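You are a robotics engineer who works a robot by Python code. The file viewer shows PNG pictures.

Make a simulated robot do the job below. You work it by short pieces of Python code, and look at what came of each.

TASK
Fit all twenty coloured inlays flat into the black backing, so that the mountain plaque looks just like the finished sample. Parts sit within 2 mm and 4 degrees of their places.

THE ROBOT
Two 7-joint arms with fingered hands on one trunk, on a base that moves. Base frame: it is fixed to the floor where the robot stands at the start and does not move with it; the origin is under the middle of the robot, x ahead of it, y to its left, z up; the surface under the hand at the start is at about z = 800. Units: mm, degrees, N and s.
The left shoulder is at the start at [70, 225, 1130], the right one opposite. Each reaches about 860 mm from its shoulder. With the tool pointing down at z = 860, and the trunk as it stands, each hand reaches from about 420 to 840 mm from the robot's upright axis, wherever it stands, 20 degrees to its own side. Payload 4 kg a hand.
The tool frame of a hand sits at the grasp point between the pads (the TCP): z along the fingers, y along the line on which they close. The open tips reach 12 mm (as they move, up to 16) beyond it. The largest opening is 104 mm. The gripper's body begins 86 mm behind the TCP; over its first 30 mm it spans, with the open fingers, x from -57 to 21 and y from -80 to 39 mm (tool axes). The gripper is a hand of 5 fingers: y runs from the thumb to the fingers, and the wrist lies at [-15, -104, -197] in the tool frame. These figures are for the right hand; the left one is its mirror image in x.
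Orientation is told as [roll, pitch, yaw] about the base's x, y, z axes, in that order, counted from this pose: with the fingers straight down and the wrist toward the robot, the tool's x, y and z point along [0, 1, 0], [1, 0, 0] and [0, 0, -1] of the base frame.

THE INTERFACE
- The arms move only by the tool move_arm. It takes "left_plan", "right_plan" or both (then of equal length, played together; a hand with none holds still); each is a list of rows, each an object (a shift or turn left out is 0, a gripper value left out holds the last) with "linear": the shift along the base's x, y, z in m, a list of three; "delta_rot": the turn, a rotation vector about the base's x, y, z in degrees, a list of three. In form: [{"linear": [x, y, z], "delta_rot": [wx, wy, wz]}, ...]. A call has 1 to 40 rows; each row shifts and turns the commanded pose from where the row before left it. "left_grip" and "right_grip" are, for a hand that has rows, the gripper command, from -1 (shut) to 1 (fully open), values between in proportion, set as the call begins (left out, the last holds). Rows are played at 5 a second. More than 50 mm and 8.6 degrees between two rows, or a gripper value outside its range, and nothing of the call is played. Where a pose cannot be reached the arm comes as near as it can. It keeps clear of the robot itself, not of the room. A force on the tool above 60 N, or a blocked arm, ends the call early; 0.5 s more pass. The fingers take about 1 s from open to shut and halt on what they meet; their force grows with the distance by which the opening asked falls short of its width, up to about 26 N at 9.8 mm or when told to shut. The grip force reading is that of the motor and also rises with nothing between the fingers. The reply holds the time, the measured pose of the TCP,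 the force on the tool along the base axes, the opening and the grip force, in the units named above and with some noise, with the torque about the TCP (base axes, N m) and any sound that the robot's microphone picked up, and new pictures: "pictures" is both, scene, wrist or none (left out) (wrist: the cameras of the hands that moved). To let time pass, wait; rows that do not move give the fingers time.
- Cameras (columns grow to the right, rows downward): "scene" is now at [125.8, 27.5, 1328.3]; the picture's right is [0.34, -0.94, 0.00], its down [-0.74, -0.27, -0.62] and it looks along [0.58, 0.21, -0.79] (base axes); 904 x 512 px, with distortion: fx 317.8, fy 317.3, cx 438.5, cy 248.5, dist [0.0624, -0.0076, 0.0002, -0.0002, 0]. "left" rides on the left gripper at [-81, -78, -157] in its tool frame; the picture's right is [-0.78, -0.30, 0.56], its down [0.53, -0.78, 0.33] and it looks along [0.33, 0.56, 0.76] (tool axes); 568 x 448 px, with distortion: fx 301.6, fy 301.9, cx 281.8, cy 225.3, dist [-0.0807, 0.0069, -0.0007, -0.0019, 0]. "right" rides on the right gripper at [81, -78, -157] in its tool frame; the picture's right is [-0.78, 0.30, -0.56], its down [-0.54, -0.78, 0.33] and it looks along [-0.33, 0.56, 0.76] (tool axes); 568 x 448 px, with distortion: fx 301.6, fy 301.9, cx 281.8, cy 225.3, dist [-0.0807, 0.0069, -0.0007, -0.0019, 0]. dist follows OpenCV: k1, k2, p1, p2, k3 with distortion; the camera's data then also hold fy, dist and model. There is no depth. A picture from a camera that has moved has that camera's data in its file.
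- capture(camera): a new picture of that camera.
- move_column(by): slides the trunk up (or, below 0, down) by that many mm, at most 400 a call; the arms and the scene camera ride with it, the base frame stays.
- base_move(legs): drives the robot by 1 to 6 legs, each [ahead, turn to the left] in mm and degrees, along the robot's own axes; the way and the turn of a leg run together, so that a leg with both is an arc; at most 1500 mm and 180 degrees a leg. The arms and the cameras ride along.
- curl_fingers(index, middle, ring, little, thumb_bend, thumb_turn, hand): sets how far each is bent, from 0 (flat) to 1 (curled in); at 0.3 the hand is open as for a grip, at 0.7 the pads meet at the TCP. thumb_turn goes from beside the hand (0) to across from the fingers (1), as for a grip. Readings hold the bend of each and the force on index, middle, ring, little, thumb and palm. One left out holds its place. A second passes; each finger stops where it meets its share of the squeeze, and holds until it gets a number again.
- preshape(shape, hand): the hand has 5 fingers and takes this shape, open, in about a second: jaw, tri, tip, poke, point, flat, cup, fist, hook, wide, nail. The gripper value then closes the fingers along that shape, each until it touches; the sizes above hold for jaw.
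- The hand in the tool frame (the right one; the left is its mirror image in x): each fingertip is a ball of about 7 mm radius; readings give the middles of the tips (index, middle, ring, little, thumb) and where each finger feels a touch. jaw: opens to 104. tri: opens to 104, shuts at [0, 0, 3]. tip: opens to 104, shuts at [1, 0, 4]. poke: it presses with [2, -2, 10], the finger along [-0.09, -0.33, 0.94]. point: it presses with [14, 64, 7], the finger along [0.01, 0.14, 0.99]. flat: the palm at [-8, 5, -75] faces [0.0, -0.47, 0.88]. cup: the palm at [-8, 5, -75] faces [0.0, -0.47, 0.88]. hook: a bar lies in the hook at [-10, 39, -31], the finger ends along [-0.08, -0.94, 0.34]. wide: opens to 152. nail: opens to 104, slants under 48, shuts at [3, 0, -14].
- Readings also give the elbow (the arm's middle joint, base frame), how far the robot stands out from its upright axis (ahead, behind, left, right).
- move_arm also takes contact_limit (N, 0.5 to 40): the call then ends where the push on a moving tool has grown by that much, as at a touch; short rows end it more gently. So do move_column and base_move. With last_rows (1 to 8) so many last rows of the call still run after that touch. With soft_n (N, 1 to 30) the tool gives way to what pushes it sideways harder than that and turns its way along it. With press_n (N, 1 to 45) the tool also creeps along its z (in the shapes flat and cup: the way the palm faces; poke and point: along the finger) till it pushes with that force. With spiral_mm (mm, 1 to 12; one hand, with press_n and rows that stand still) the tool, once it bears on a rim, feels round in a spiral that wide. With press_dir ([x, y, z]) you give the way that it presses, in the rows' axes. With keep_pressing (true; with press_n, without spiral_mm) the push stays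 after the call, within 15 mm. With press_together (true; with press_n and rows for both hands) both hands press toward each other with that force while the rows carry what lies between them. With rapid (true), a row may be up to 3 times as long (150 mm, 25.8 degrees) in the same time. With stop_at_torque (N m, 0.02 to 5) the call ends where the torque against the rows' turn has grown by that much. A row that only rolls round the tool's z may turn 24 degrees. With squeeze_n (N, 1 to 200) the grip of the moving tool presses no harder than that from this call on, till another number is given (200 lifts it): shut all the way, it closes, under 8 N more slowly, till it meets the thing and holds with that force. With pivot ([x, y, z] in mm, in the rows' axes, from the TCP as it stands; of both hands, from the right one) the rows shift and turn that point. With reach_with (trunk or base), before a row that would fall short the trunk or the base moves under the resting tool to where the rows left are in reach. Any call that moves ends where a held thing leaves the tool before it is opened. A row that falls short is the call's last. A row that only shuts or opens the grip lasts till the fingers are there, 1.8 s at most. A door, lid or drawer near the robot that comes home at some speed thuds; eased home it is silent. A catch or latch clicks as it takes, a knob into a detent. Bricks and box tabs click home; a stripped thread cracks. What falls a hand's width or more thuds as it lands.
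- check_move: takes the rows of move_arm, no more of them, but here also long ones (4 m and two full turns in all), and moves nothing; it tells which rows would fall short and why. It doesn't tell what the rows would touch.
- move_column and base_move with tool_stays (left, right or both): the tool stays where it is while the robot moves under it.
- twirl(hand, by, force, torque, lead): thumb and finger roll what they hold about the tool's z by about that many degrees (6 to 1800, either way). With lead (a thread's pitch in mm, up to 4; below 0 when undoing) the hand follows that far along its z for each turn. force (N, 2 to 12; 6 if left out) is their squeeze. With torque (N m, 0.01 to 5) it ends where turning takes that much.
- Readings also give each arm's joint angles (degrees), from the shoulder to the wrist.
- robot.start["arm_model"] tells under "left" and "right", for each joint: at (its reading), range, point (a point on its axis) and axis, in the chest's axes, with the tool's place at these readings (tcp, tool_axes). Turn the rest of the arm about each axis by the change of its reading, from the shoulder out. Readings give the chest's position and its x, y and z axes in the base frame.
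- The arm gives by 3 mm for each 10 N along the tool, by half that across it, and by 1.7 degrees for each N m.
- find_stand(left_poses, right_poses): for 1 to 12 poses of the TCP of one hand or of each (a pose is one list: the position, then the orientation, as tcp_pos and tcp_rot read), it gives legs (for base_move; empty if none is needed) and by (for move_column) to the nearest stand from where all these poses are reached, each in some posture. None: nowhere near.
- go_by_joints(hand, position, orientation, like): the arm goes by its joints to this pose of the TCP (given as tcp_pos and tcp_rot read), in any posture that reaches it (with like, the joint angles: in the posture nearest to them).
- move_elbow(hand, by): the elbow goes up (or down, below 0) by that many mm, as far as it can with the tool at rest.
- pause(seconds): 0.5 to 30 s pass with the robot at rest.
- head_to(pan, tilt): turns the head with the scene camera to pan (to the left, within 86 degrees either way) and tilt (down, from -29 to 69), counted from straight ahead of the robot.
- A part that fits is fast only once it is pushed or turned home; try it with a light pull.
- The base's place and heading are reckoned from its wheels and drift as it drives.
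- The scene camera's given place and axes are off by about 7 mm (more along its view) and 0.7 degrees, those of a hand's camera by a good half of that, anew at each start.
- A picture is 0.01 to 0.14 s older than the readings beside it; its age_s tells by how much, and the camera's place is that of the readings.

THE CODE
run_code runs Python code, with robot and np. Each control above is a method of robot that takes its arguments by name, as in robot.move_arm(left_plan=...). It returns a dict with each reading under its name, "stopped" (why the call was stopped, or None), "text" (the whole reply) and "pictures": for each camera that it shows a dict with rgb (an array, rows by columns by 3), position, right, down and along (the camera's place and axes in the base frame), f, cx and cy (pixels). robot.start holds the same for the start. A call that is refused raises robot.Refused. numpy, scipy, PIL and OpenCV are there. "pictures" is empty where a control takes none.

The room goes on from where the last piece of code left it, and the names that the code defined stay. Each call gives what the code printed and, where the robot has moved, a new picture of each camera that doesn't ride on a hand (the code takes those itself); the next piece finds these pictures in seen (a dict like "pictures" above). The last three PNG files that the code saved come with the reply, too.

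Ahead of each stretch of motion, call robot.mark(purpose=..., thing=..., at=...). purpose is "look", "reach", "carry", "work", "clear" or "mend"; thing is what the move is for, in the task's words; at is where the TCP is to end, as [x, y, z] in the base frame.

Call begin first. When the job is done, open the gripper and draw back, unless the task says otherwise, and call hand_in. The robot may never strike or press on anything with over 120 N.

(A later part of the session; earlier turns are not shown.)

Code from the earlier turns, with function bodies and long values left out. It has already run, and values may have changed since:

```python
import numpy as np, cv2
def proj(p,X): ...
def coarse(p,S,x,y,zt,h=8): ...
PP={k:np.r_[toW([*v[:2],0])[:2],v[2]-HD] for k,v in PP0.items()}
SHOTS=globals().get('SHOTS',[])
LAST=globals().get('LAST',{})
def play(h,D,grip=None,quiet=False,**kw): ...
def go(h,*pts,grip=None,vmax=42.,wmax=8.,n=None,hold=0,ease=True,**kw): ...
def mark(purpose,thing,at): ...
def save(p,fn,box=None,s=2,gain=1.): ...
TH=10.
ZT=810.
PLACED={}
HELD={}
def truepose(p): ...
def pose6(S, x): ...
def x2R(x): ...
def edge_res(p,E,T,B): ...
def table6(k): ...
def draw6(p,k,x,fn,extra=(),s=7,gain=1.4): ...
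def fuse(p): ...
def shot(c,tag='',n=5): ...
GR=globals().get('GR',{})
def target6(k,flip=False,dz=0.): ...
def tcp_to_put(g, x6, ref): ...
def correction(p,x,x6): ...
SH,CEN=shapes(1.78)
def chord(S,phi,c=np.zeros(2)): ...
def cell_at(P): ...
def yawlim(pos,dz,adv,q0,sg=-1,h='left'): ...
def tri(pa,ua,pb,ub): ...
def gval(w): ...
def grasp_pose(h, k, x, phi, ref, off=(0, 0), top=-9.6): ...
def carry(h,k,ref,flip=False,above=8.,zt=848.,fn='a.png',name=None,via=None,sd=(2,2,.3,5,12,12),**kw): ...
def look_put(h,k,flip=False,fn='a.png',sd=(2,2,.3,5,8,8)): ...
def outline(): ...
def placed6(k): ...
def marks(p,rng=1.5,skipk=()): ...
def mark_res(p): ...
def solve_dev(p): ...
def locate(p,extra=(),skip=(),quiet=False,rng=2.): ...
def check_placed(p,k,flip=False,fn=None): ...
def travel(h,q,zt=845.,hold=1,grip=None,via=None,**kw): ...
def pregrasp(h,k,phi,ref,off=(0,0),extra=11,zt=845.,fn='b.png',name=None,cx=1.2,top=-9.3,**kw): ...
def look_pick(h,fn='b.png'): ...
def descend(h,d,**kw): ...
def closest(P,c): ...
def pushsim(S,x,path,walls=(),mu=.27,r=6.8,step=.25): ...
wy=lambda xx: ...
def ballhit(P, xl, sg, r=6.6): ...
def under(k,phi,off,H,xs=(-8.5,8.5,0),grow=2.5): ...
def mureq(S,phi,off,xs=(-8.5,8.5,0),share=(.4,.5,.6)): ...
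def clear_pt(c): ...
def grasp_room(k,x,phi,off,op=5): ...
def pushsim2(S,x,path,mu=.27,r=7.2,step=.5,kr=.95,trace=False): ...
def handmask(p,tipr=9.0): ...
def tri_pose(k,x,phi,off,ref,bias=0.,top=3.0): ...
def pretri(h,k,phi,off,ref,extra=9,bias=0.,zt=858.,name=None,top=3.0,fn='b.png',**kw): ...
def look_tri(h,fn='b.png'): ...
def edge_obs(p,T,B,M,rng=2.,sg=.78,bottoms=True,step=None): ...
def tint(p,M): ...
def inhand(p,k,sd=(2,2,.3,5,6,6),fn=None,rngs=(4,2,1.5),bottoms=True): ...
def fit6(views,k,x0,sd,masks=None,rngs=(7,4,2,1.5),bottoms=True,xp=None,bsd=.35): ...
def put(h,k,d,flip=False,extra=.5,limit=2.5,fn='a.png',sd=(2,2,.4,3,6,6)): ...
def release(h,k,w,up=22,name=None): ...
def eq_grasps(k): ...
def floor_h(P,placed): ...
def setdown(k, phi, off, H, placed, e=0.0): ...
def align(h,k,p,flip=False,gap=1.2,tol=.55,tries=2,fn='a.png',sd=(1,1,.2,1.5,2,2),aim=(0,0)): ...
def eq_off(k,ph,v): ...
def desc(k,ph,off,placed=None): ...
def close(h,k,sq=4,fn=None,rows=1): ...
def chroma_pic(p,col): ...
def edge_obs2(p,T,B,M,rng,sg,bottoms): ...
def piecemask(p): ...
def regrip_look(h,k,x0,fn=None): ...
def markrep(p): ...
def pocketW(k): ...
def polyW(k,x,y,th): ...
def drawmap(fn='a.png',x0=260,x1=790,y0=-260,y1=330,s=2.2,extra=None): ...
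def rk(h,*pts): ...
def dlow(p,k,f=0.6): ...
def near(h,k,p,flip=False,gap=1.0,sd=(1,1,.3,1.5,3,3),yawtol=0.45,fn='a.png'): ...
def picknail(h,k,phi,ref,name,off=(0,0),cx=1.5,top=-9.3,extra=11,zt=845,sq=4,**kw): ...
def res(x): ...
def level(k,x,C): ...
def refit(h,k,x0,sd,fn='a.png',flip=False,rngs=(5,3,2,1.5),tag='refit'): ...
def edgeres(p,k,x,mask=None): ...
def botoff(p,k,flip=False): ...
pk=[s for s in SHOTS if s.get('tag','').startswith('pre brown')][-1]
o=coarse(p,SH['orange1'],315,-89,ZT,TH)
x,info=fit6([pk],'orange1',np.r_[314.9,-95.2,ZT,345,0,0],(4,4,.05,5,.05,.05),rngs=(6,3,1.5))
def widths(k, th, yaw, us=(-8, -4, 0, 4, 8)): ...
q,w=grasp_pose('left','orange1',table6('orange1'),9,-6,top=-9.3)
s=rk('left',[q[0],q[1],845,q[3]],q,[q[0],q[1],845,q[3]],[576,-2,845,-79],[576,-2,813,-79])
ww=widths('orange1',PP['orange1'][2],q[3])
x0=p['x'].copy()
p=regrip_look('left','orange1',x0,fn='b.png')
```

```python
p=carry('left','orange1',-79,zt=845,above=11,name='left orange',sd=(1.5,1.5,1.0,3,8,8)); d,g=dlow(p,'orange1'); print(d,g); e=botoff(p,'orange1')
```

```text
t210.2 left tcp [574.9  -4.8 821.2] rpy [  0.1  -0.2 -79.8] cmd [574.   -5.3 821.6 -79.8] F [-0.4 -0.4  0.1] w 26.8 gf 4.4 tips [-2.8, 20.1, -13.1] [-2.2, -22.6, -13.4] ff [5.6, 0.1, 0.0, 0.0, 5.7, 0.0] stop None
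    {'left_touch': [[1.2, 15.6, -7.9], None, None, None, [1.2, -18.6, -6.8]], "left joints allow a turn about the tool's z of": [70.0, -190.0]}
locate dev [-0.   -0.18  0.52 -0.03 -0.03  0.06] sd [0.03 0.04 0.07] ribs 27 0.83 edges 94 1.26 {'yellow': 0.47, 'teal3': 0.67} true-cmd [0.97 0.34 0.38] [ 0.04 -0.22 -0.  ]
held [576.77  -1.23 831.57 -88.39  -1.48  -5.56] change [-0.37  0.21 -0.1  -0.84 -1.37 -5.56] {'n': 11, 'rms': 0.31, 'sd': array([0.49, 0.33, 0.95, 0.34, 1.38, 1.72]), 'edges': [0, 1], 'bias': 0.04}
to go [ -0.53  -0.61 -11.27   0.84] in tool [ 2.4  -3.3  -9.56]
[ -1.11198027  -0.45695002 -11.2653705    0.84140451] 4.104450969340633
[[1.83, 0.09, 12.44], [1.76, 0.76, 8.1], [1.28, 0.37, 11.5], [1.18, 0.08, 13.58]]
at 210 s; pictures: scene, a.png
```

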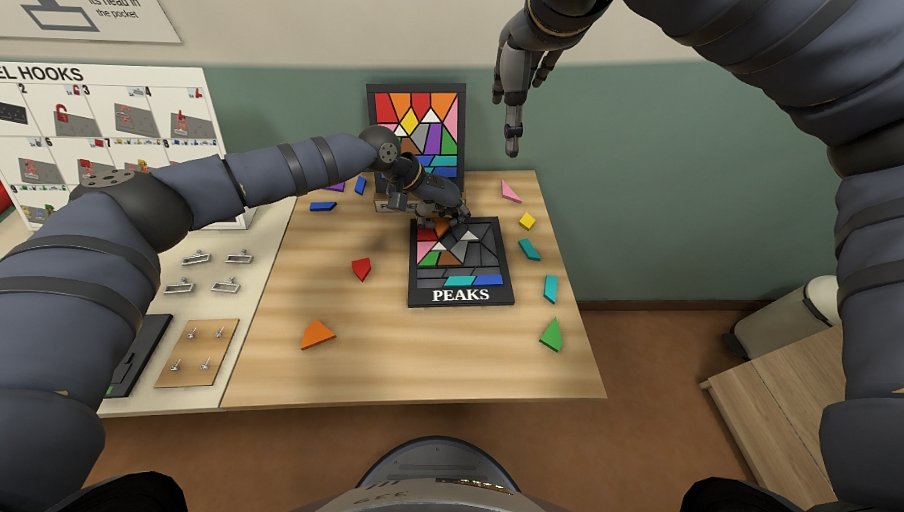

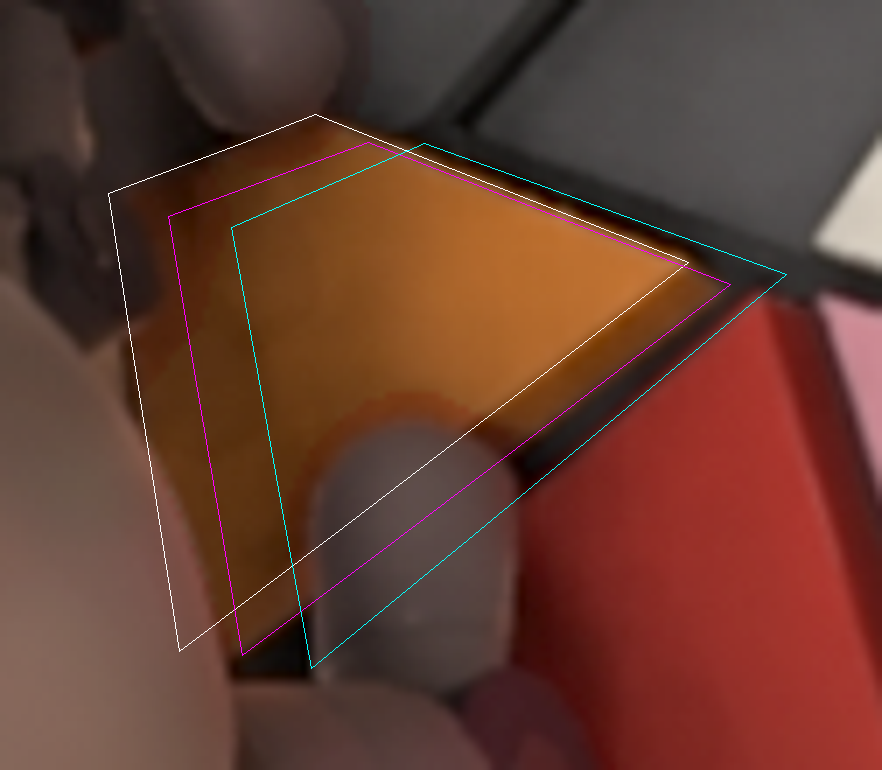

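```python
p=near('left','orange1',p,gap=0.8,sd=(.7,.7,.5,1.2,3,3)); e=botoff(p,'orange1')
```

```text
t211.2 left tcp [573.9  -5.6 818.1] rpy [  0.1  -0.2 -79.3] cmd [572.9  -5.7 818.3 -78.9] F [ 0.4  0.3 -0.4] w 26.8 gf 3.9 tips [-2.8, 20.1, -13.1] [-2.2, -22.6, -13.4] ff [5.9, 0.1, 0.0, 0.1, 5.8, 0.0] stop None
    {'left_touch': [[1.5, 15.1, -7.5], None, None, None, [1.0, -18.8, -7.3]], "left joints allow a turn about the tool's z of": [70.0, -190.0]}
locate dev [ 0.34 -0.61  0.88 -0.01 -0.01  0.06] sd [0.03 0.04 0.07] ribs 25 0.92 edges 96 1.28 {'yellow': 0.55, 'teal3': 0.68} true-cmd [ 1.49 -0.38  0.66] [ 0.06 -0.24 -0.32]
held [576.17  -2.42 828.57 -87.86  -1.52  -5.91] change [ 0.03 -0.04  0.01  0.01 -0.08 -0.31] {'n': 13, 'rms': 0.41, 'sd': array([0.33, 0.16, 0.47, 0.32, 1.13, 1.02]), 'edges': [0, 1], 'bias': 0.01}
to go [ 0.04  0.6  -8.26  0.31] in tool [ 2.42 -3.25 -9.57]
bottom to go [-0.58  0.76 -8.26  0.31] gap 0.91
[[1.07, -0.95, 9.51], [1.21, -0.75, 4.91], [0.9, -0.86, 8.51], [0.79, -0.94, 10.72]]
at 211 s; pictures: scene, a.png
```

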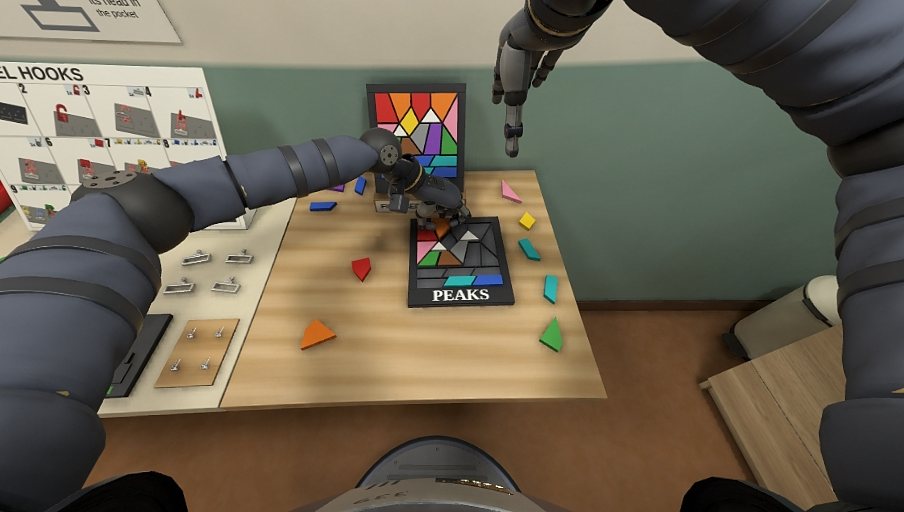

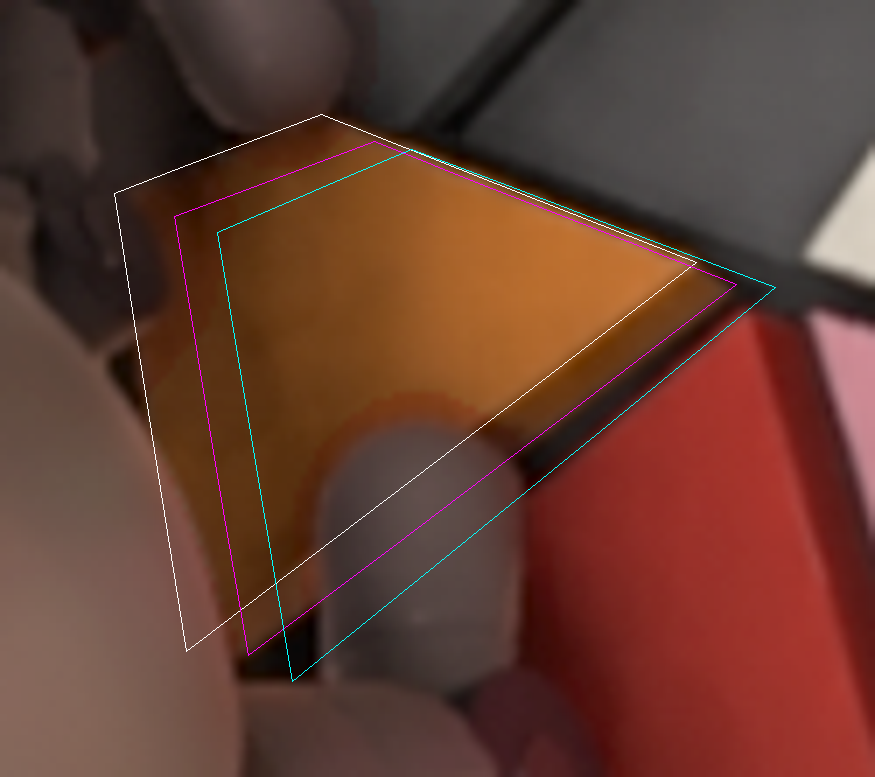

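```python
GR['left']=p['g']
r=play('left',[[-.35,.5,-.2,0],[-.1,.1,-1.2,0],[0,0,-1.3,0],[0,0,-1.2,0],[0,0,-1.0,0],[0,0,0,0]],contact_limit=2.5)
p=look_put('left','orange1',False,'a.png',(.7,.7,.5,1,4,4)); e=botoff(p,'orange1')
```

```text
t213.2 left tcp [572.9  -4.  813.8] rpy [  0.1  -0.2 -79.3] cmd [572.9  -4.  813.8 -79.3] F [-0.6  0.5  0.2] w 26.8 gf 4.3 tips [-2.8, 20.1, -13.1] [-2.2, -22.6, -13.4] ff [6.4, 0.0, 0.1, 0.0, 7.3, 0.0] stop stopped in row 6 (left hand): the force on the tool changed by as much as was asked; the commanded pose now lies on the row's line, as far along as the tool got
    {'left_touch': [[1.3, 15.3, -8.0], None, None, None, [1.5, -17.6, -7.5]], "left joints allow a turn about the tool's z of": [70.0, -190.0]}
locate dev [ 0.32 -0.77  0.23  0.   -0.01  0.1 ] sd [0.03 0.04 0.08] ribs 25 0.9 edges 91 1.3 {'yellow': 0.55, 'teal3': 0.56} true-cmd [ 0.72 -0.97 -0.12] [ 0.09 -0.18  0.03]
held [575.54  -1.55 823.33 -88.85   0.6   -4.78] change [ 0.15 -0.25  0.08 -0.97  2.06  1.14] {'n': 13, 'rms': 0.93, 'sd': array([0.33, 0.17, 0.47, 0.28, 1.26, 1.07]), 'edges': [0, 1], 'bias': -0.07}
to go [ 0.72 -0.31 -3.02  1.29] in tool [ 2.53 -2.97 -9.65]
[[0.61, -0.03, 4.76], [0.38, 1.11, 0.42], [-0.21, 0.44, 2.6], [-0.28, -0.06, 4.4]]
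at 213 s; pictures: scene, a.png
```

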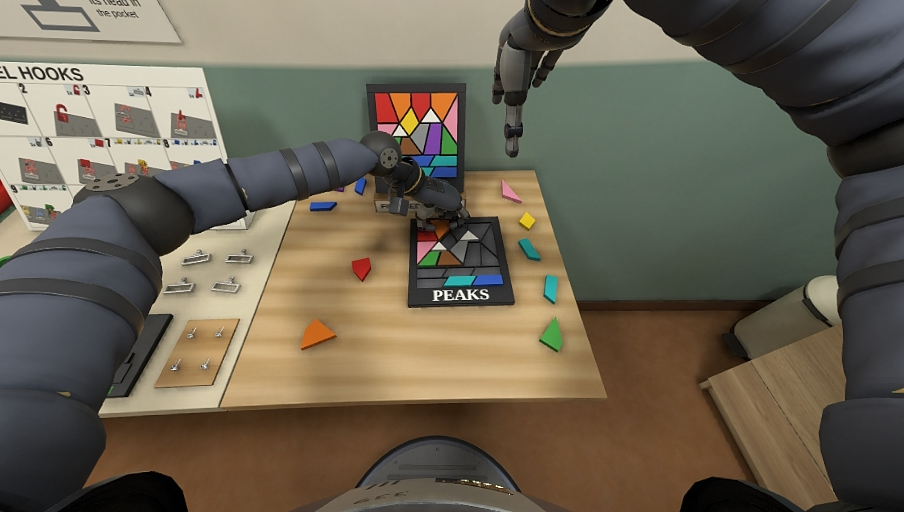

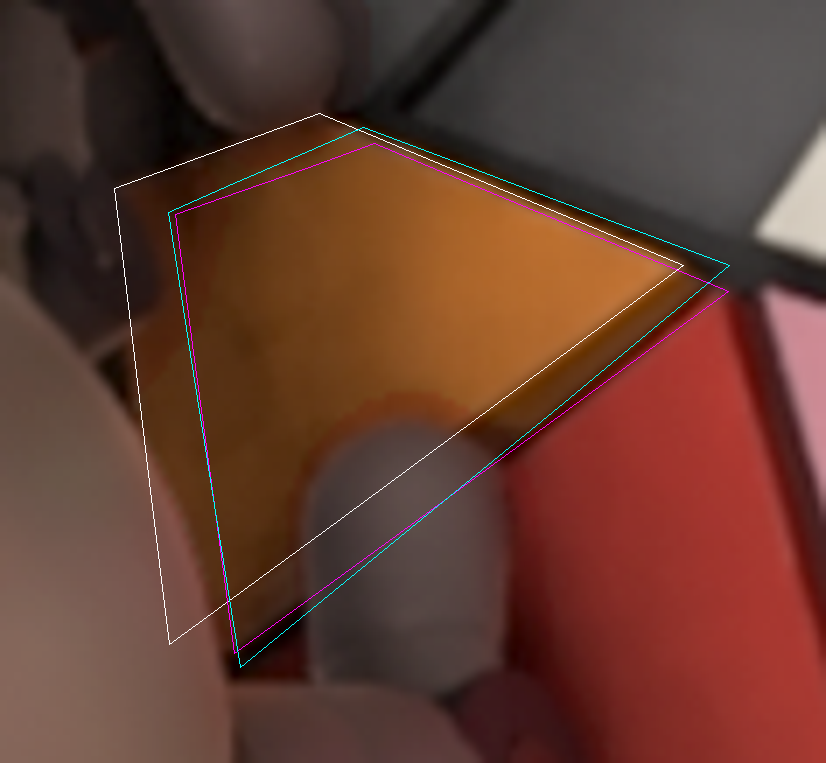

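```python
r=release('left','orange1',40,up=28,name='left orange'); p=shot('left','after orange1'); print(check_placed(p,'orange1',fn='a.png'))
print(check_placed(p,'red1',fn='c.png'))
save(p,'b.png',(130,130,430,400),3.5,1.3)
```

```text
locate dev [ 0.67 -0.55 -0.29 -0.02 -0.02  0.05] sd [0.04 0.04 0.08] ribs 28 0.83 edges 90 1.19 {'yellow': 0.56, 'teal3': 0.47} true-cmd [ 1.15 -0.75 -0.32] [ 0.11 -0.26  0.08]
placed orange1 flat fit [ 1.17 -0.44 -1.53] 17 0.99 [0, 1, 2, 3] free [ 0.71 -0.48  0.3  -1.26  1.2  -3.68] 0.3 [0.49 0.29 0.93 0.21 0.63 1.06]
(array([577.35013831,  -2.253905  , 820.31170824, -89.07897338,   0.00786623,  -0.00813025]), array([576.89440095,  -2.28774801, 820.6120054 , -88.81615534,   1.20146316,  -3.68418659]))
locate dev [ 0.67 -0.54 -0.29 -0.02 -0.01  0.06] sd [0.04 0.04 0.08] ribs 28 0.83 edges 97 1.25 {'yellow': 0.57, 'teal3': 0.48} true-cmd [ 1.15 -0.74 -0.32] [ 0.1  -0.26  0.08]
placed red1 flat fit [-1.64  0.41  0.1 ] 11 0.29 [0, 2] free [-1.75  0.36 -0.01  0.26  0.41 -0.55] 0.26 [1.98 0.25 0.97 0.5  4.7  2.61]
(array([563.05609196,  31.05051606, 820.30880216, -87.45727715,   0.00042882,  -0.00063306]), array([562.94905935,  31.00550395, 820.29643522, -87.29367838,   0.40693045,  -0.54908722]))
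at 215 s; pictures: scene, a.png, c.png, b.png
```

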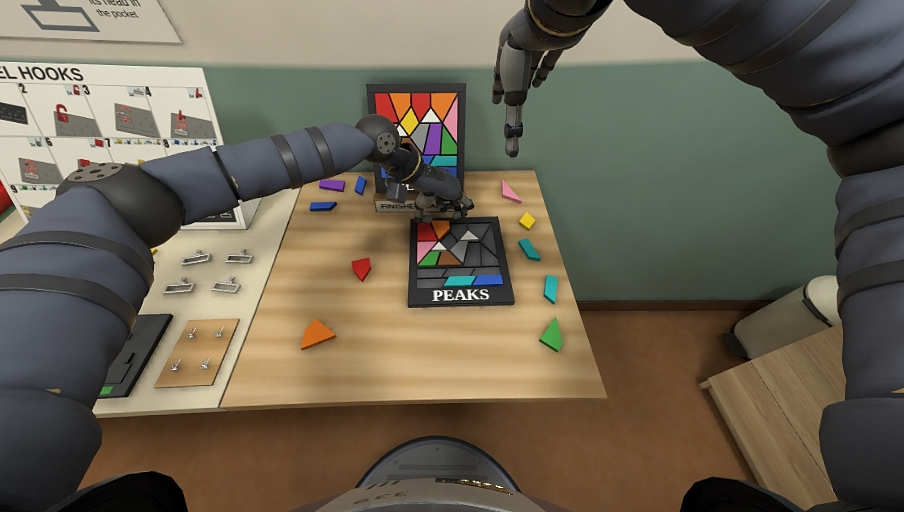

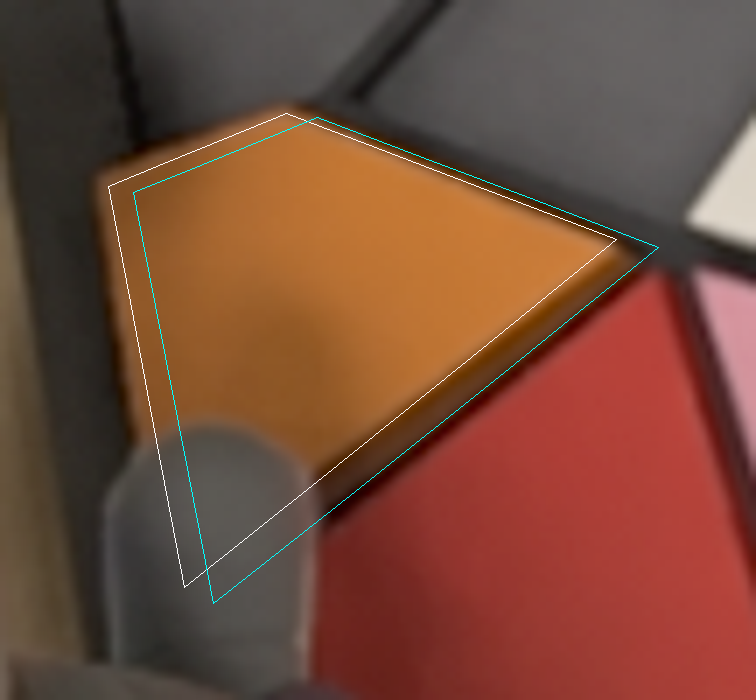

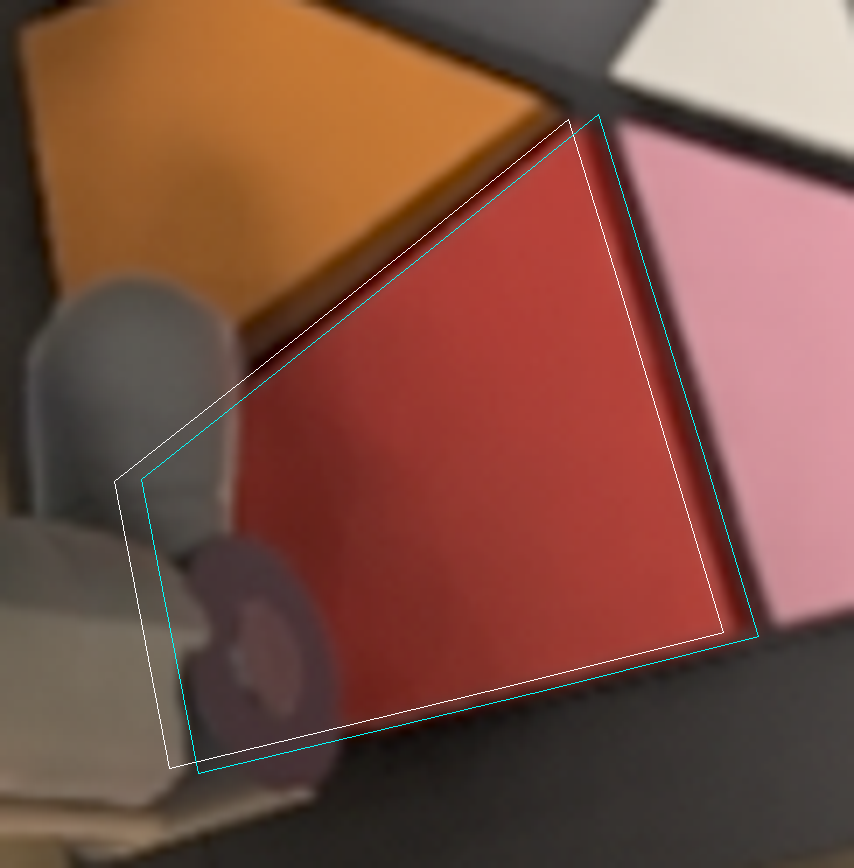

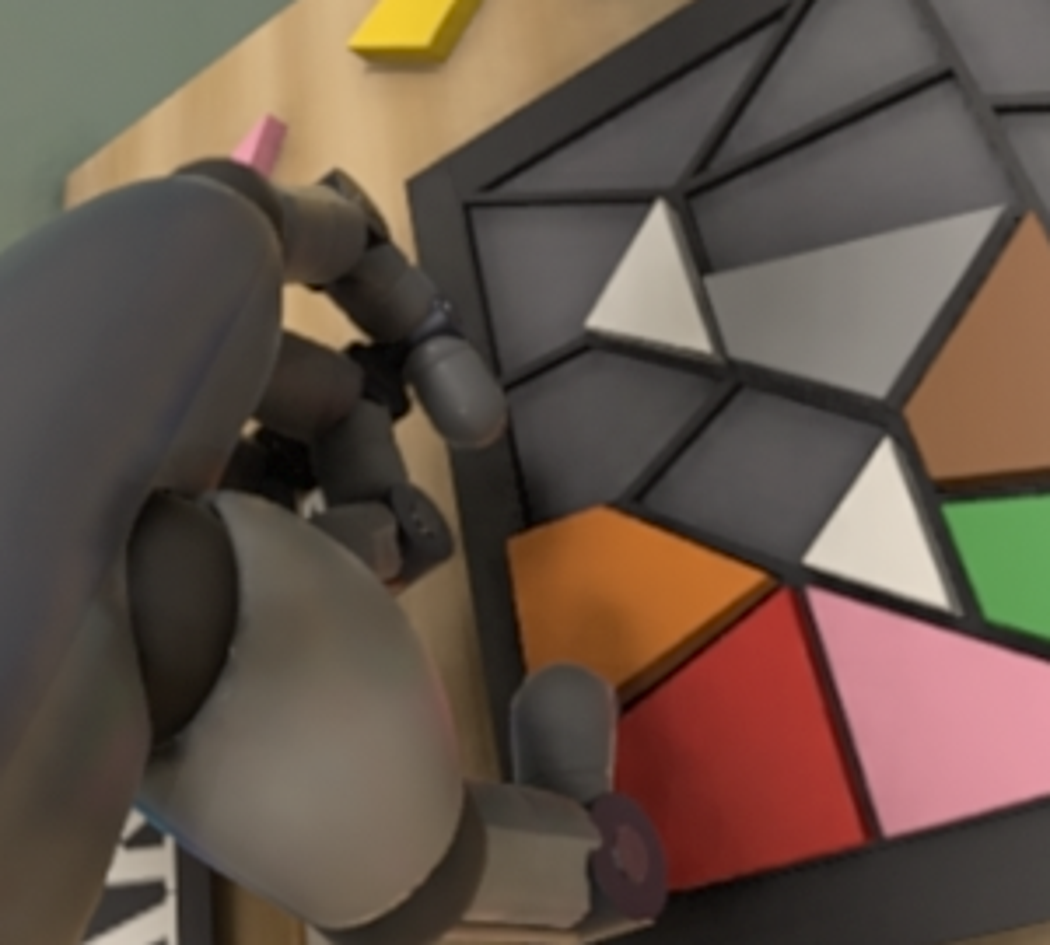

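```python
def line_shape(S,dl):
    S=np.array(S,float); n=len(S); E_=np.roll(S,-1,0)-S; Nn=np.c_[E_[:,1],-E_[:,0]]; Nn/=np.linalg.norm(Nn,axis=1)[:,None]
    c=(Nn*S).sum(1)+dl; return np.array([np.linalg.solve(Nn[[i-1,i]],c[[i-1,i]]) for i in range(n)])
def obs_for(p,k,x,rng=2.0,mask=None):
    T_,B_=pose6(SH[k],x); return edge_obs2(p,T_,B_,mask if mask is not None else p.get('mask'),rng,0.78,True)
def resid(p,ob,S,x):
    T_,B_=pose6(S,x); return np.array(edge_res(p,ob,T_,B_))
k='orange1'
vs=[s for s in SHOTS if s.get('tag','') in('pre brown','pre orange1','grip brown')]
x0=table6(k); obs=[obs_for(v,k,x0,3) for v in vs]; print([len(o) for o in obs])
r0=resid(vs[0],obs[0],SH[k],x0); print(np.round(r0,2))
for v,o in zip(vs,obs): print(v['tag'],[(e['i'],e['kind'],round(float(e['off']),2)) for e in o])
o=obs_for(p,k,np.r_[577.35,-2.25,820.31,-89.08,0,0],3); print([(e['i'],e['kind'],round(float(e['off']),2)) for e in o])
```

```text
[22, 22, 23]
[ 2.3   3.83  4.17  4.51  4.5   4.91  4.35  2.88 -2.82 -2.07 -2.29 -3.49 -2.53 -3.41 -2.48 -1.35  2.8   3.43  4.29  4.78  4.45  4.78]
pre brown [(0, 't', -0.53), (0, 't', -0.76), (0, 't', -0.85), (0, 't', -0.89), (0, 't', -1.04), (0, 't', -1.26), (0, 't', -1.26), (0, 't', -1.09), (1, 't', 0.71), (1, 't', 0.45), (1, 't', 0.49), (1, 't', 0.66), (1, 't', 0.55), (2, 't', 0.71), (2, 't', 0.48), (2, 't', 0.31), (3, 't', -0.65), (3, 't', -0.74), (3, 't', -0.88), (3, 't', -0.98), (3, 't', -1.0), (3, 't', -1.28)]
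grip brown [(0, 't', 0.13), (0, 't', 0.12), (0, 't', 0.24), (0, 't', -0.02), (0, 't', -0.11), (0, 't', -0.1), (0, 't', -0.19), (0, 't', -0.29), (1, 't', -0.29), (1, 't', -0.43), (1, 't', -0.26), (1, 't', -0.16), (1, 't', -0.19), (2, 't', 0.13), (2, 't', -0.07), (2, 't', -0.26), (3, 't', -0.26), (3, 't', -0.2), (3, 't', -0.27), (3, 't', -0.33), (3, 't', -0.42), (3, 't', -0.52)]
pre orange1 [(0, 't', 0.12), (0, 'b', -0.41), (0, 't', 0.11), (0, 'b', -0.25), (0, 't', 0.11), (0, 'b', -0.34), (0, 't', -0.03), (0, 'b', -0.34), (0, 't', 0.0), (0, 'b', -0.49), (1, 't', -0.18), (1, 't', -0.24), (1, 't', -0.07), (1, 't', -0.08), (1, 't', -0.06), (2, 't', 0.12), (2, 't', -0.03), (2, 't', -0.1), (3, 't', -0.4), (3, 't', -0.21), (3, 't', -0.14), (3, 't', -0.37), (3, 't', -0.55)]
[(0, 't', 0.32), (0, 't', 0.58), (0, 'b', 2.77), (0, 't', 0.74), (0, 'b', 2.57), (0, 't', 0.91), (0, 'b', 2.35), (0, 't', 1.13), (0, 'b', 2.06), (1, 't', 0.83), (1, 't', 0.77), (1, 't', 0.89), (1, 't', 0.87), (1, 't', 0.74), (2, 't', 0.32), (2, 't', 0.44), (2, 't', 0.7), (3, 't', 0.74), (3, 't', 0.8), (3, 't', 0.85), (3, 't', 0.9)]
at 215 s; pictures: none, as the robot has not moved
```

```python
PLACED.pop('orange1',None); PLACED['red1']=np.array([565.2,30.7,-87.4]); HELD['x']='orange1'
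xo=np.r_[577.0,-2.2,822.8,-88.8,1.0,-4.6]
yaw=-45.; uy=np.array([np.cos(np.radians(yaw)),np.sin(np.radians(yaw))]); ux=np.array([-uy[1],uy[0]])
tips=LAST['r']['left_fingertips']; print(tips)
c=np.array([604.6,5.0])-tips[0][0]*ux-tips[0][1]*uy; print(c)
mark('mend','left orange inlay',[c[0],c[1],814.5])
r=go('left',[c[0],c[1],830,yaw],[c[0],c[1],819,yaw],hold=1)
p=shot('left','nudge'); locate(p,extra=[pose6(SH['orange1'],xo)]); tp,tR=truepose(p)[:2]; print(tp,[np.round(tp+tR@np.array(t),1) for t in (r['left_fingertips'][0],r['left_fingertips'][4])])
x,info=fit6([p],'orange1',xo,(1.5,1.5,2,2,4,4),masks=[piecemask(p)],rngs=(3,2,1.5)); print(np.round(x,2),info); p['x']=x; botoff(p,'orange1'); draw6(p,'orange1',x,'a.png')
```

```text
[[-1.1, 27.7, -13.7], [9.1, -4.5, -48.1], [25.5, -6.9, -54.7], [36.9, -8.1, -62.6], [-0.5, -29.5, -14.6]]
[585.79095962  25.3646753 ]
t217.0 left tcp [586.7  24.  818.4] rpy [ -0.1  -0.2 -45. ] cmd [585.8  25.4 819.  -45. ] F [ 1.2  0.3 -0.5] w 42.0 gf 0.1 tips [-1.1, 27.7, -13.7] [-0.5, -29.5, -14.6] ff [0.0, 0.1, 0.0, 0.0, 0.1, 0.1] stop None
    {"left joints allow a turn about the tool's z of": [100.0, -160.0]}
locate dev [ 0.49 -0.01  0.28 -0.09  0.01  0.03] sd [0.04 0.04 0.09] ribs 23 1.1 edges 69 1.18 {'pink2': 0.4, 'yellow': 0.59} true-cmd [ 1.36 -1.62 -0.13] [-0.14 -0.26  0.03]
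[587.14876113  23.74003532 818.87447496] [array([605.9,   3.5, 832.7]), array([565.9,  44.3, 833.3])]
[576.14  -1.77 822.3  -88.77   1.19  -3.83] {'n': 26, 'rms': 0.41, 'sd': array([0.53, 0.12, 0.87, 0.16, 0.4 , 0.75]), 'edges': [0, 1, 2, 3], 'bias': -0.01}
[[1.04, -0.14, 3.65], [0.77, 0.95, -0.04], [0.25, 0.32, 1.43], [0.21, -0.16, 2.88]]
at 217 s; pictures: scene, a.png
```

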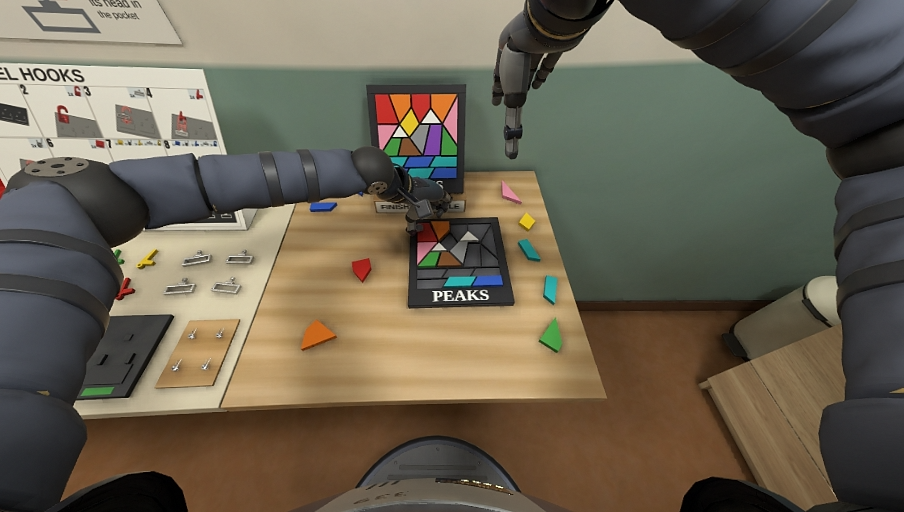

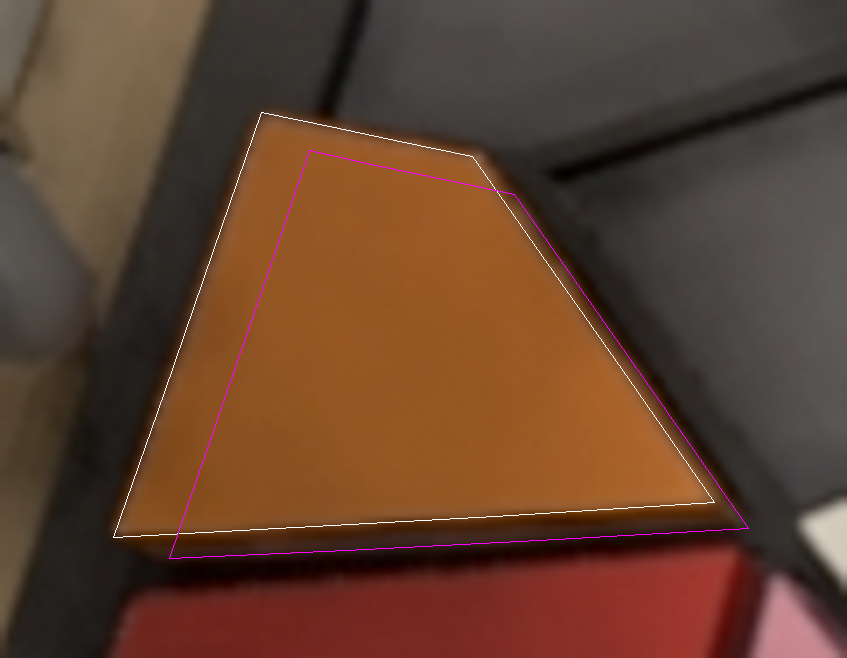

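```python
r=play('left',[[-1.2,.5,-2.4,0],[-1.0,.5,-1.8,0],[-1.4,0,0,0],[-1.2,0,0,0],[-1.1,0,0,0],[-1.0,0,0,0],[0,0,0,0]],contact_limit=2.5)
p=shot('left','nudged'); locate(p,extra=[pose6(SH['orange1'],x)]); tp,tR=truepose(p)[:2]; print(tp,[np.round(tp+tR@np.array(t),1) for t in (r['left_fingertips'][0],r['left_fingertips'][4])])
x,info=fit6([p],'orange1',np.r_[575.8,-1.8,821.2,-88,0.5,-2],(1.5,1.5,2,2,4,4),masks=[piecemask(p)],rngs=(3,2,1.5)); print(np.round(x,2),info); p['x']=x; botoff(p,'orange1'); draw6(p,'orange1',x,'a.png')
```

```text
t218.6 left tcp [579.9  25.4 813.7] rpy [ -0.1  -0.2 -45. ] cmd [578.9  26.4 814.8 -45. ] F [ 0.  -0.1  0.2] w 42.1 gf 0.0 tips [-1.1, 27.7, -13.7] [-0.5, -29.5, -14.6] ff [0.0, 0.0, 0.1, 0.1, 0.1, 0.1] stop None
    {"left joints allow a turn about the tool's z of": [100.0, -170.0]}
locate dev [ 0.05 -0.71  0.78 -0.01 -0.06  0.07] sd [0.03 0.03 0.08] ribs 27 1.09 edges 68 1.07 {'pink2': 0.42, 'yellow': 0.63} true-cmd [ 1.26 -1.59  0.24] [-0.08 -0.23  0.01]
[580.14755309  24.77146366 815.03607338] [array([598.9,   4.5, 828.8]), array([558.9,  45.3, 829.5])]
[575.7   -1.6  820.72 -87.63   0.16   0.45] {'n': 21, 'rms': 0.3, 'sd': array([0.8 , 0.19, 1.22, 0.15, 0.39, 0.55]), 'edges': [0, 1, 2, 3], 'bias': -0.03}
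[[-0.53, 0.22, 0.34], [-0.55, 0.29, 0.67], [-0.58, 0.25, 0.38], [-0.58, 0.22, 0.21]]
at 219 s; pictures: scene, a.png
```

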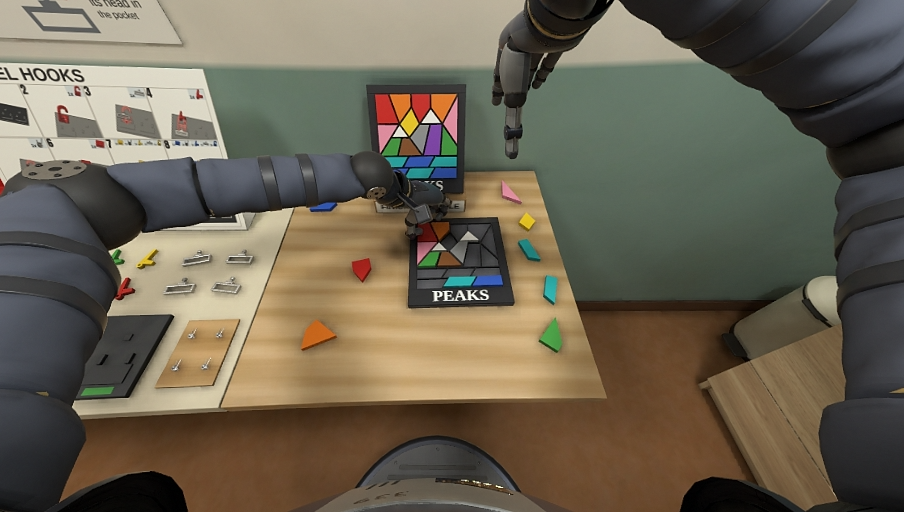

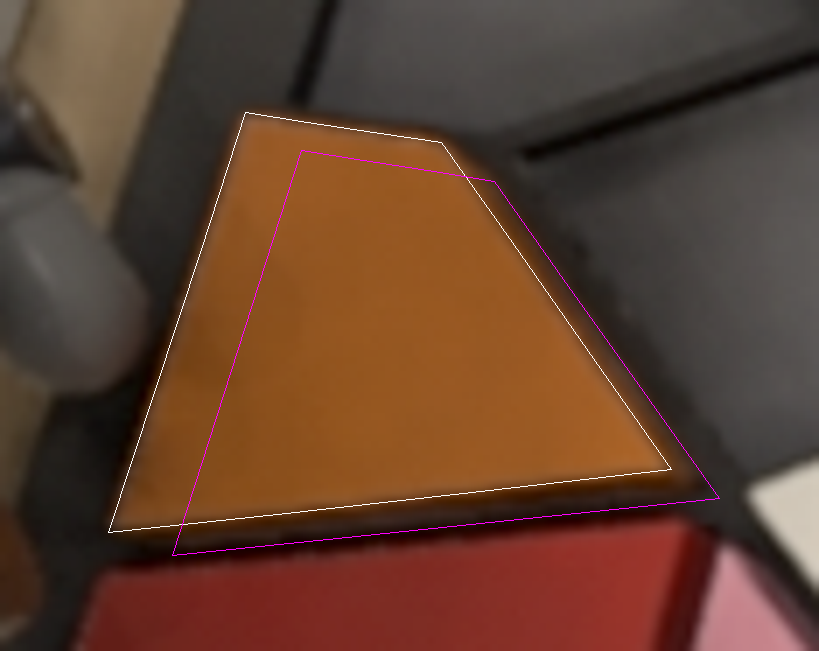

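```python
import time
HELD.pop('x',None); PLACED['orange1']=np.array([576.0,-1.6,-87.6])
def picknail(h,k,phi,ref,name,off=(0,0),cx=1.5,top=-9.6,extra=11,zt=845,sq=4,**kw):
    p=pregrasp(h,k,phi,ref,off=off,extra=extra,cx=cx,top=top,zt=zt,name=name,fn='c.png',**kw)
    d=p['d']
    if LAST['r']['stopped'] or np.hypot(d[0],d[1])>5 or abs(d[3])>4: print('CHECK'); return p
    r=descend(h,d+[0,0,-.7,0],contact_limit=3)
    if r['stopped']: print('STOPPED'); return p
    return close(h,k,sq=sq,fn='b.png',rows=1)
q,w=grasp_pose('left','blue1',table6('blue1'),90,4,top=-9.3); print(q,w)
s=rk('left',[q[0],q[1],845,q[3]],q,[q[0],q[1],845,q[3]],[442,17,845,2],[442,17,811,2]); print(s[:300])
if s.startswith('every'): p=picknail('left','blue1',90,4,'left blue',cx=1.3,extra=10)
```

```text
[652.05537111 272.14814683 800.71081477   3.52087173] 20.45824752531641
every row is in reach
left fingertips at the last pose, as now bent (base frame): [[620.0, 160.0, 825.0], [594.0, 181.0, 859.0], [597.0, 197.0, 866.0], [600.0, 209.0, 873.0], [567.0, 181.0, 825.0]]
t221.3 left tcp [650.7 271.9 813.5] rpy [ 0.1 -0.4  3.3] cmd [652.  272.8 813.    3.5] F [-0.2  0.2 -0.6] w 30.8 gf 0.0 tips [-1.6, 22.8, -14.0] [-1.5, -24.3, -15.3] ff [0.0, 0.0, 0.0, 0.0, 0.0, 0.0] stop None
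    {"left joints allow a turn about the tool's z of": [100.0, -120.0]}
locate dev [-0.21 -0.43 -0.15  0.    0.   -0.01] sd [0.41 0.23 0.42] ribs 0  edges 0  {'blueM': 0.12} true-cmd [-1.05 -1.23  0.19] [ 0.04 -0.41 -0.2 ]
pick blue1 [-0.19 -0.17  0.15] {'n': 22, 'rms': 0.96, 'sd': array([0.05, 0.07, 0.05, 0.17, 0.05, 0.05]), 'edges': [0, 1, 2, 3], 'bias': -0.04}
to go [  0.86   1.06 -12.78   0.35] width 20.5
t222.5 left tcp [653.4 273.9 801.2] rpy [ 0.1 -0.2  3.9] cmd [652.9 273.9 799.5   3.9] F [-0.4 -0.3  0.2] w 30.8 gf 0.1 tips [-1.6, 22.8, -14.0] [-1.5, -24.3, -15.3] ff [0.0, 0.0, 0.0, 0.0, 0.0, 0.0] stop None
    {"left joints allow a turn about the tool's z of": [100.0, -110.0]}
t224.0 left tcp [652.7 273.1 800.9] rpy [ 0.1 -0.2  3.9] cmd [652.9 273.9 799.5   3.9] F [-0.4  0.8  1.1] w 15.3 gf 3.7 tips [-2.7, 13.9, -13.3] [-3.0, -16.8, -15.3] ff [5.5, 0.0, 0.0, 0.0, 6.3, 0.0] stop None
    {'left_mean force': [-0.18, 0.3, 0.44], 'left_touch': [[0.1, 9.2, -8.5], None, None, None, [0.7, -12.4, -7.6]], "left joints allow a turn about the tool's z of": [100.0, -110.0]}
[[-2.7, 13.9, -13.3], [9.0, -3.9, -51.1]]
locate dev [-0.24  0.04 -0.15  0.    0.   -0.  ] sd [0.42 0.22 0.41] ribs 0  edges 0  {'blueM': 0.07} true-cmd [-0.25 -0.6   1.39] [ 0.03 -0.24  0.03]
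gripped blue1 [ 0.43 -0.33 -0.    0.75 -0.02  0.11] {'n': 8, 'rms': 0.73, 'sd': array([0.09, 0.16, 0.05, 0.36, 0.4 , 0.39]), 'edges': [1, 2, 3], 'bias': -0.14} in tool [ 0.37 -1.   -9.11]
at 224 s; pictures: scene, c.png, b.png
```

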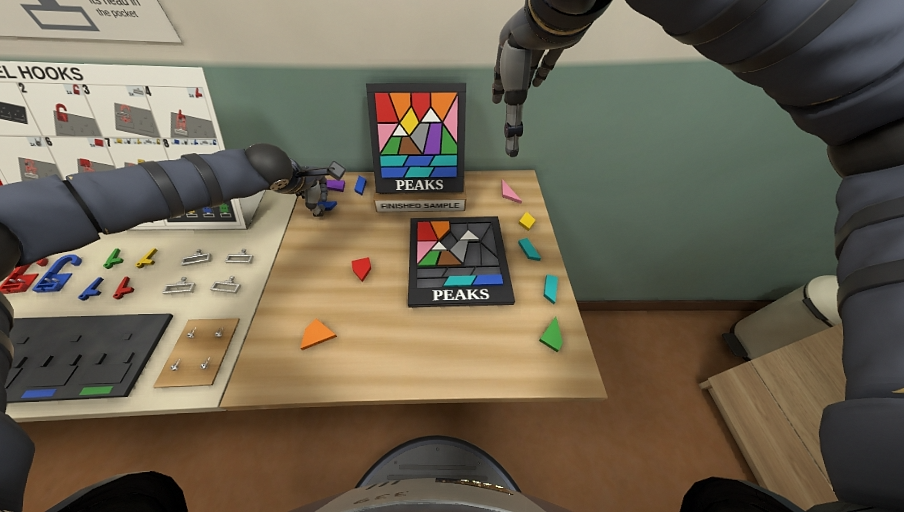

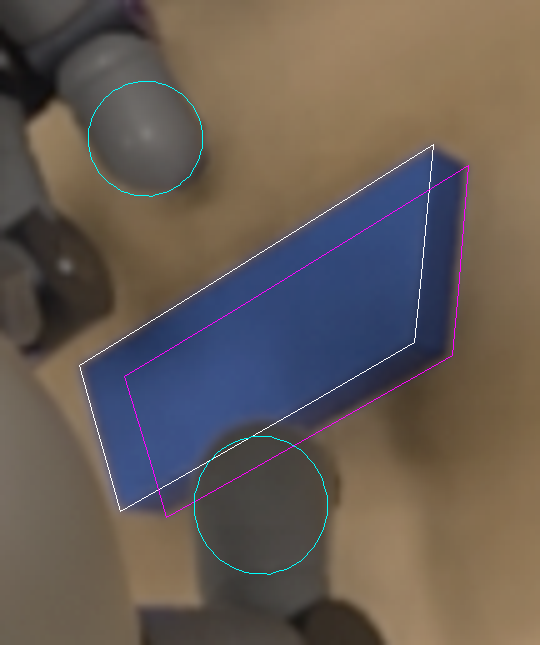

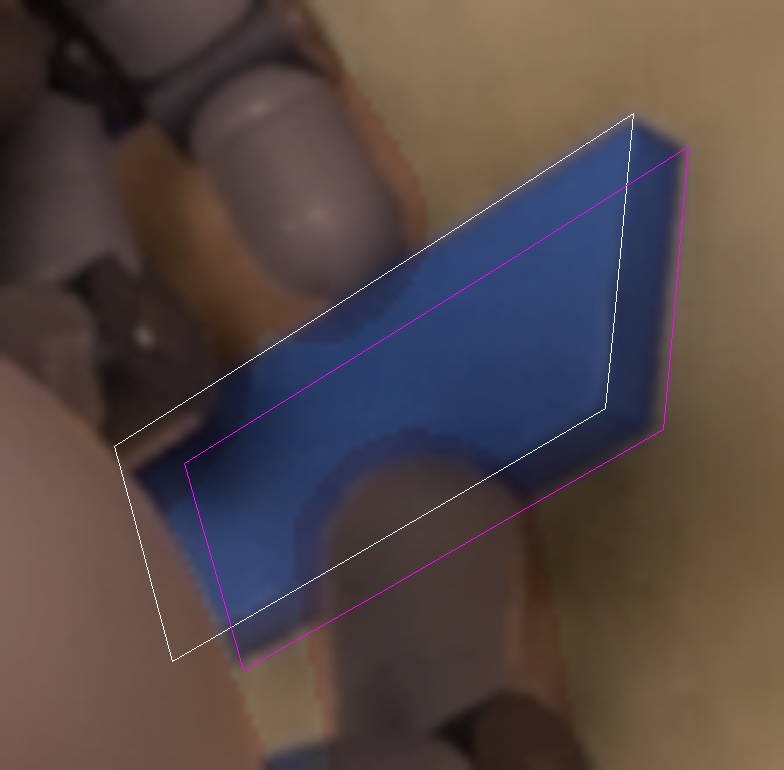

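```python
pb=p
p=carry('left','blue1',2,zt=845,above=8.5,name='left blue',sd=(1.5,1.5,.6,3,8,8)); d,g=dlow(p,'blue1'); print(d,g); e=botoff(p,'blue1')
save(pb,'b.png',s=2.2,gain=1.2)
```

```text
t227.7 left tcp [442.6  16.1 818.7] rpy [ 0.1 -0.1  1.8] cmd [442.6  16.3 820.    1.9] F [ 0.5 -0.4 -0.9] w 15.2 gf 4.0 tips [-2.7, 13.9, -13.3] [-3.0, -16.8, -15.3] ff [5.3, 0.0, 0.0, 0.0, 5.4, 0.0] stop None
    {'left_touch': [[1.0, 9.0, -7.9], None, None, None, [0.9, -10.7, -7.3]], "left joints allow a turn about the tool's z of": [70.0, -80.0]}
locate dev [ 0.1   0.38  0.44 -0.11 -0.05  0.03] sd [0.07 0.05 0.12] ribs 28 0.56 edges 75 0.84 {} true-cmd [ 0.19  0.3  -0.9 ] [-0.04 -0.17 -0.09]
held [442.51  17.14 827.7  -87.25   6.62   1.31] change [ 0.75  0.24 -0.21  0.4   6.71  1.14] {'n': 12, 'rms': 0.8, 'sd': array([0.25, 0.37, 0.56, 0.83, 1.84, 1.17]), 'edges': [1, 2, 3], 'bias': 0.12}
to go [-0.91 -0.54 -7.39 -0.31] in tool [ 0.58 -0.24 -8.6 ]
[-0.77721655 -1.23506171 -7.38886478 -0.30794671] -0.386586695307642
[[0.57, 1.58, 10.29], [0.58, 1.45, 10.64], [0.77, 1.76, 5.37], [0.81, 1.98, 3.61]]
at 228 s; pictures: scene, a.png, b.png
```

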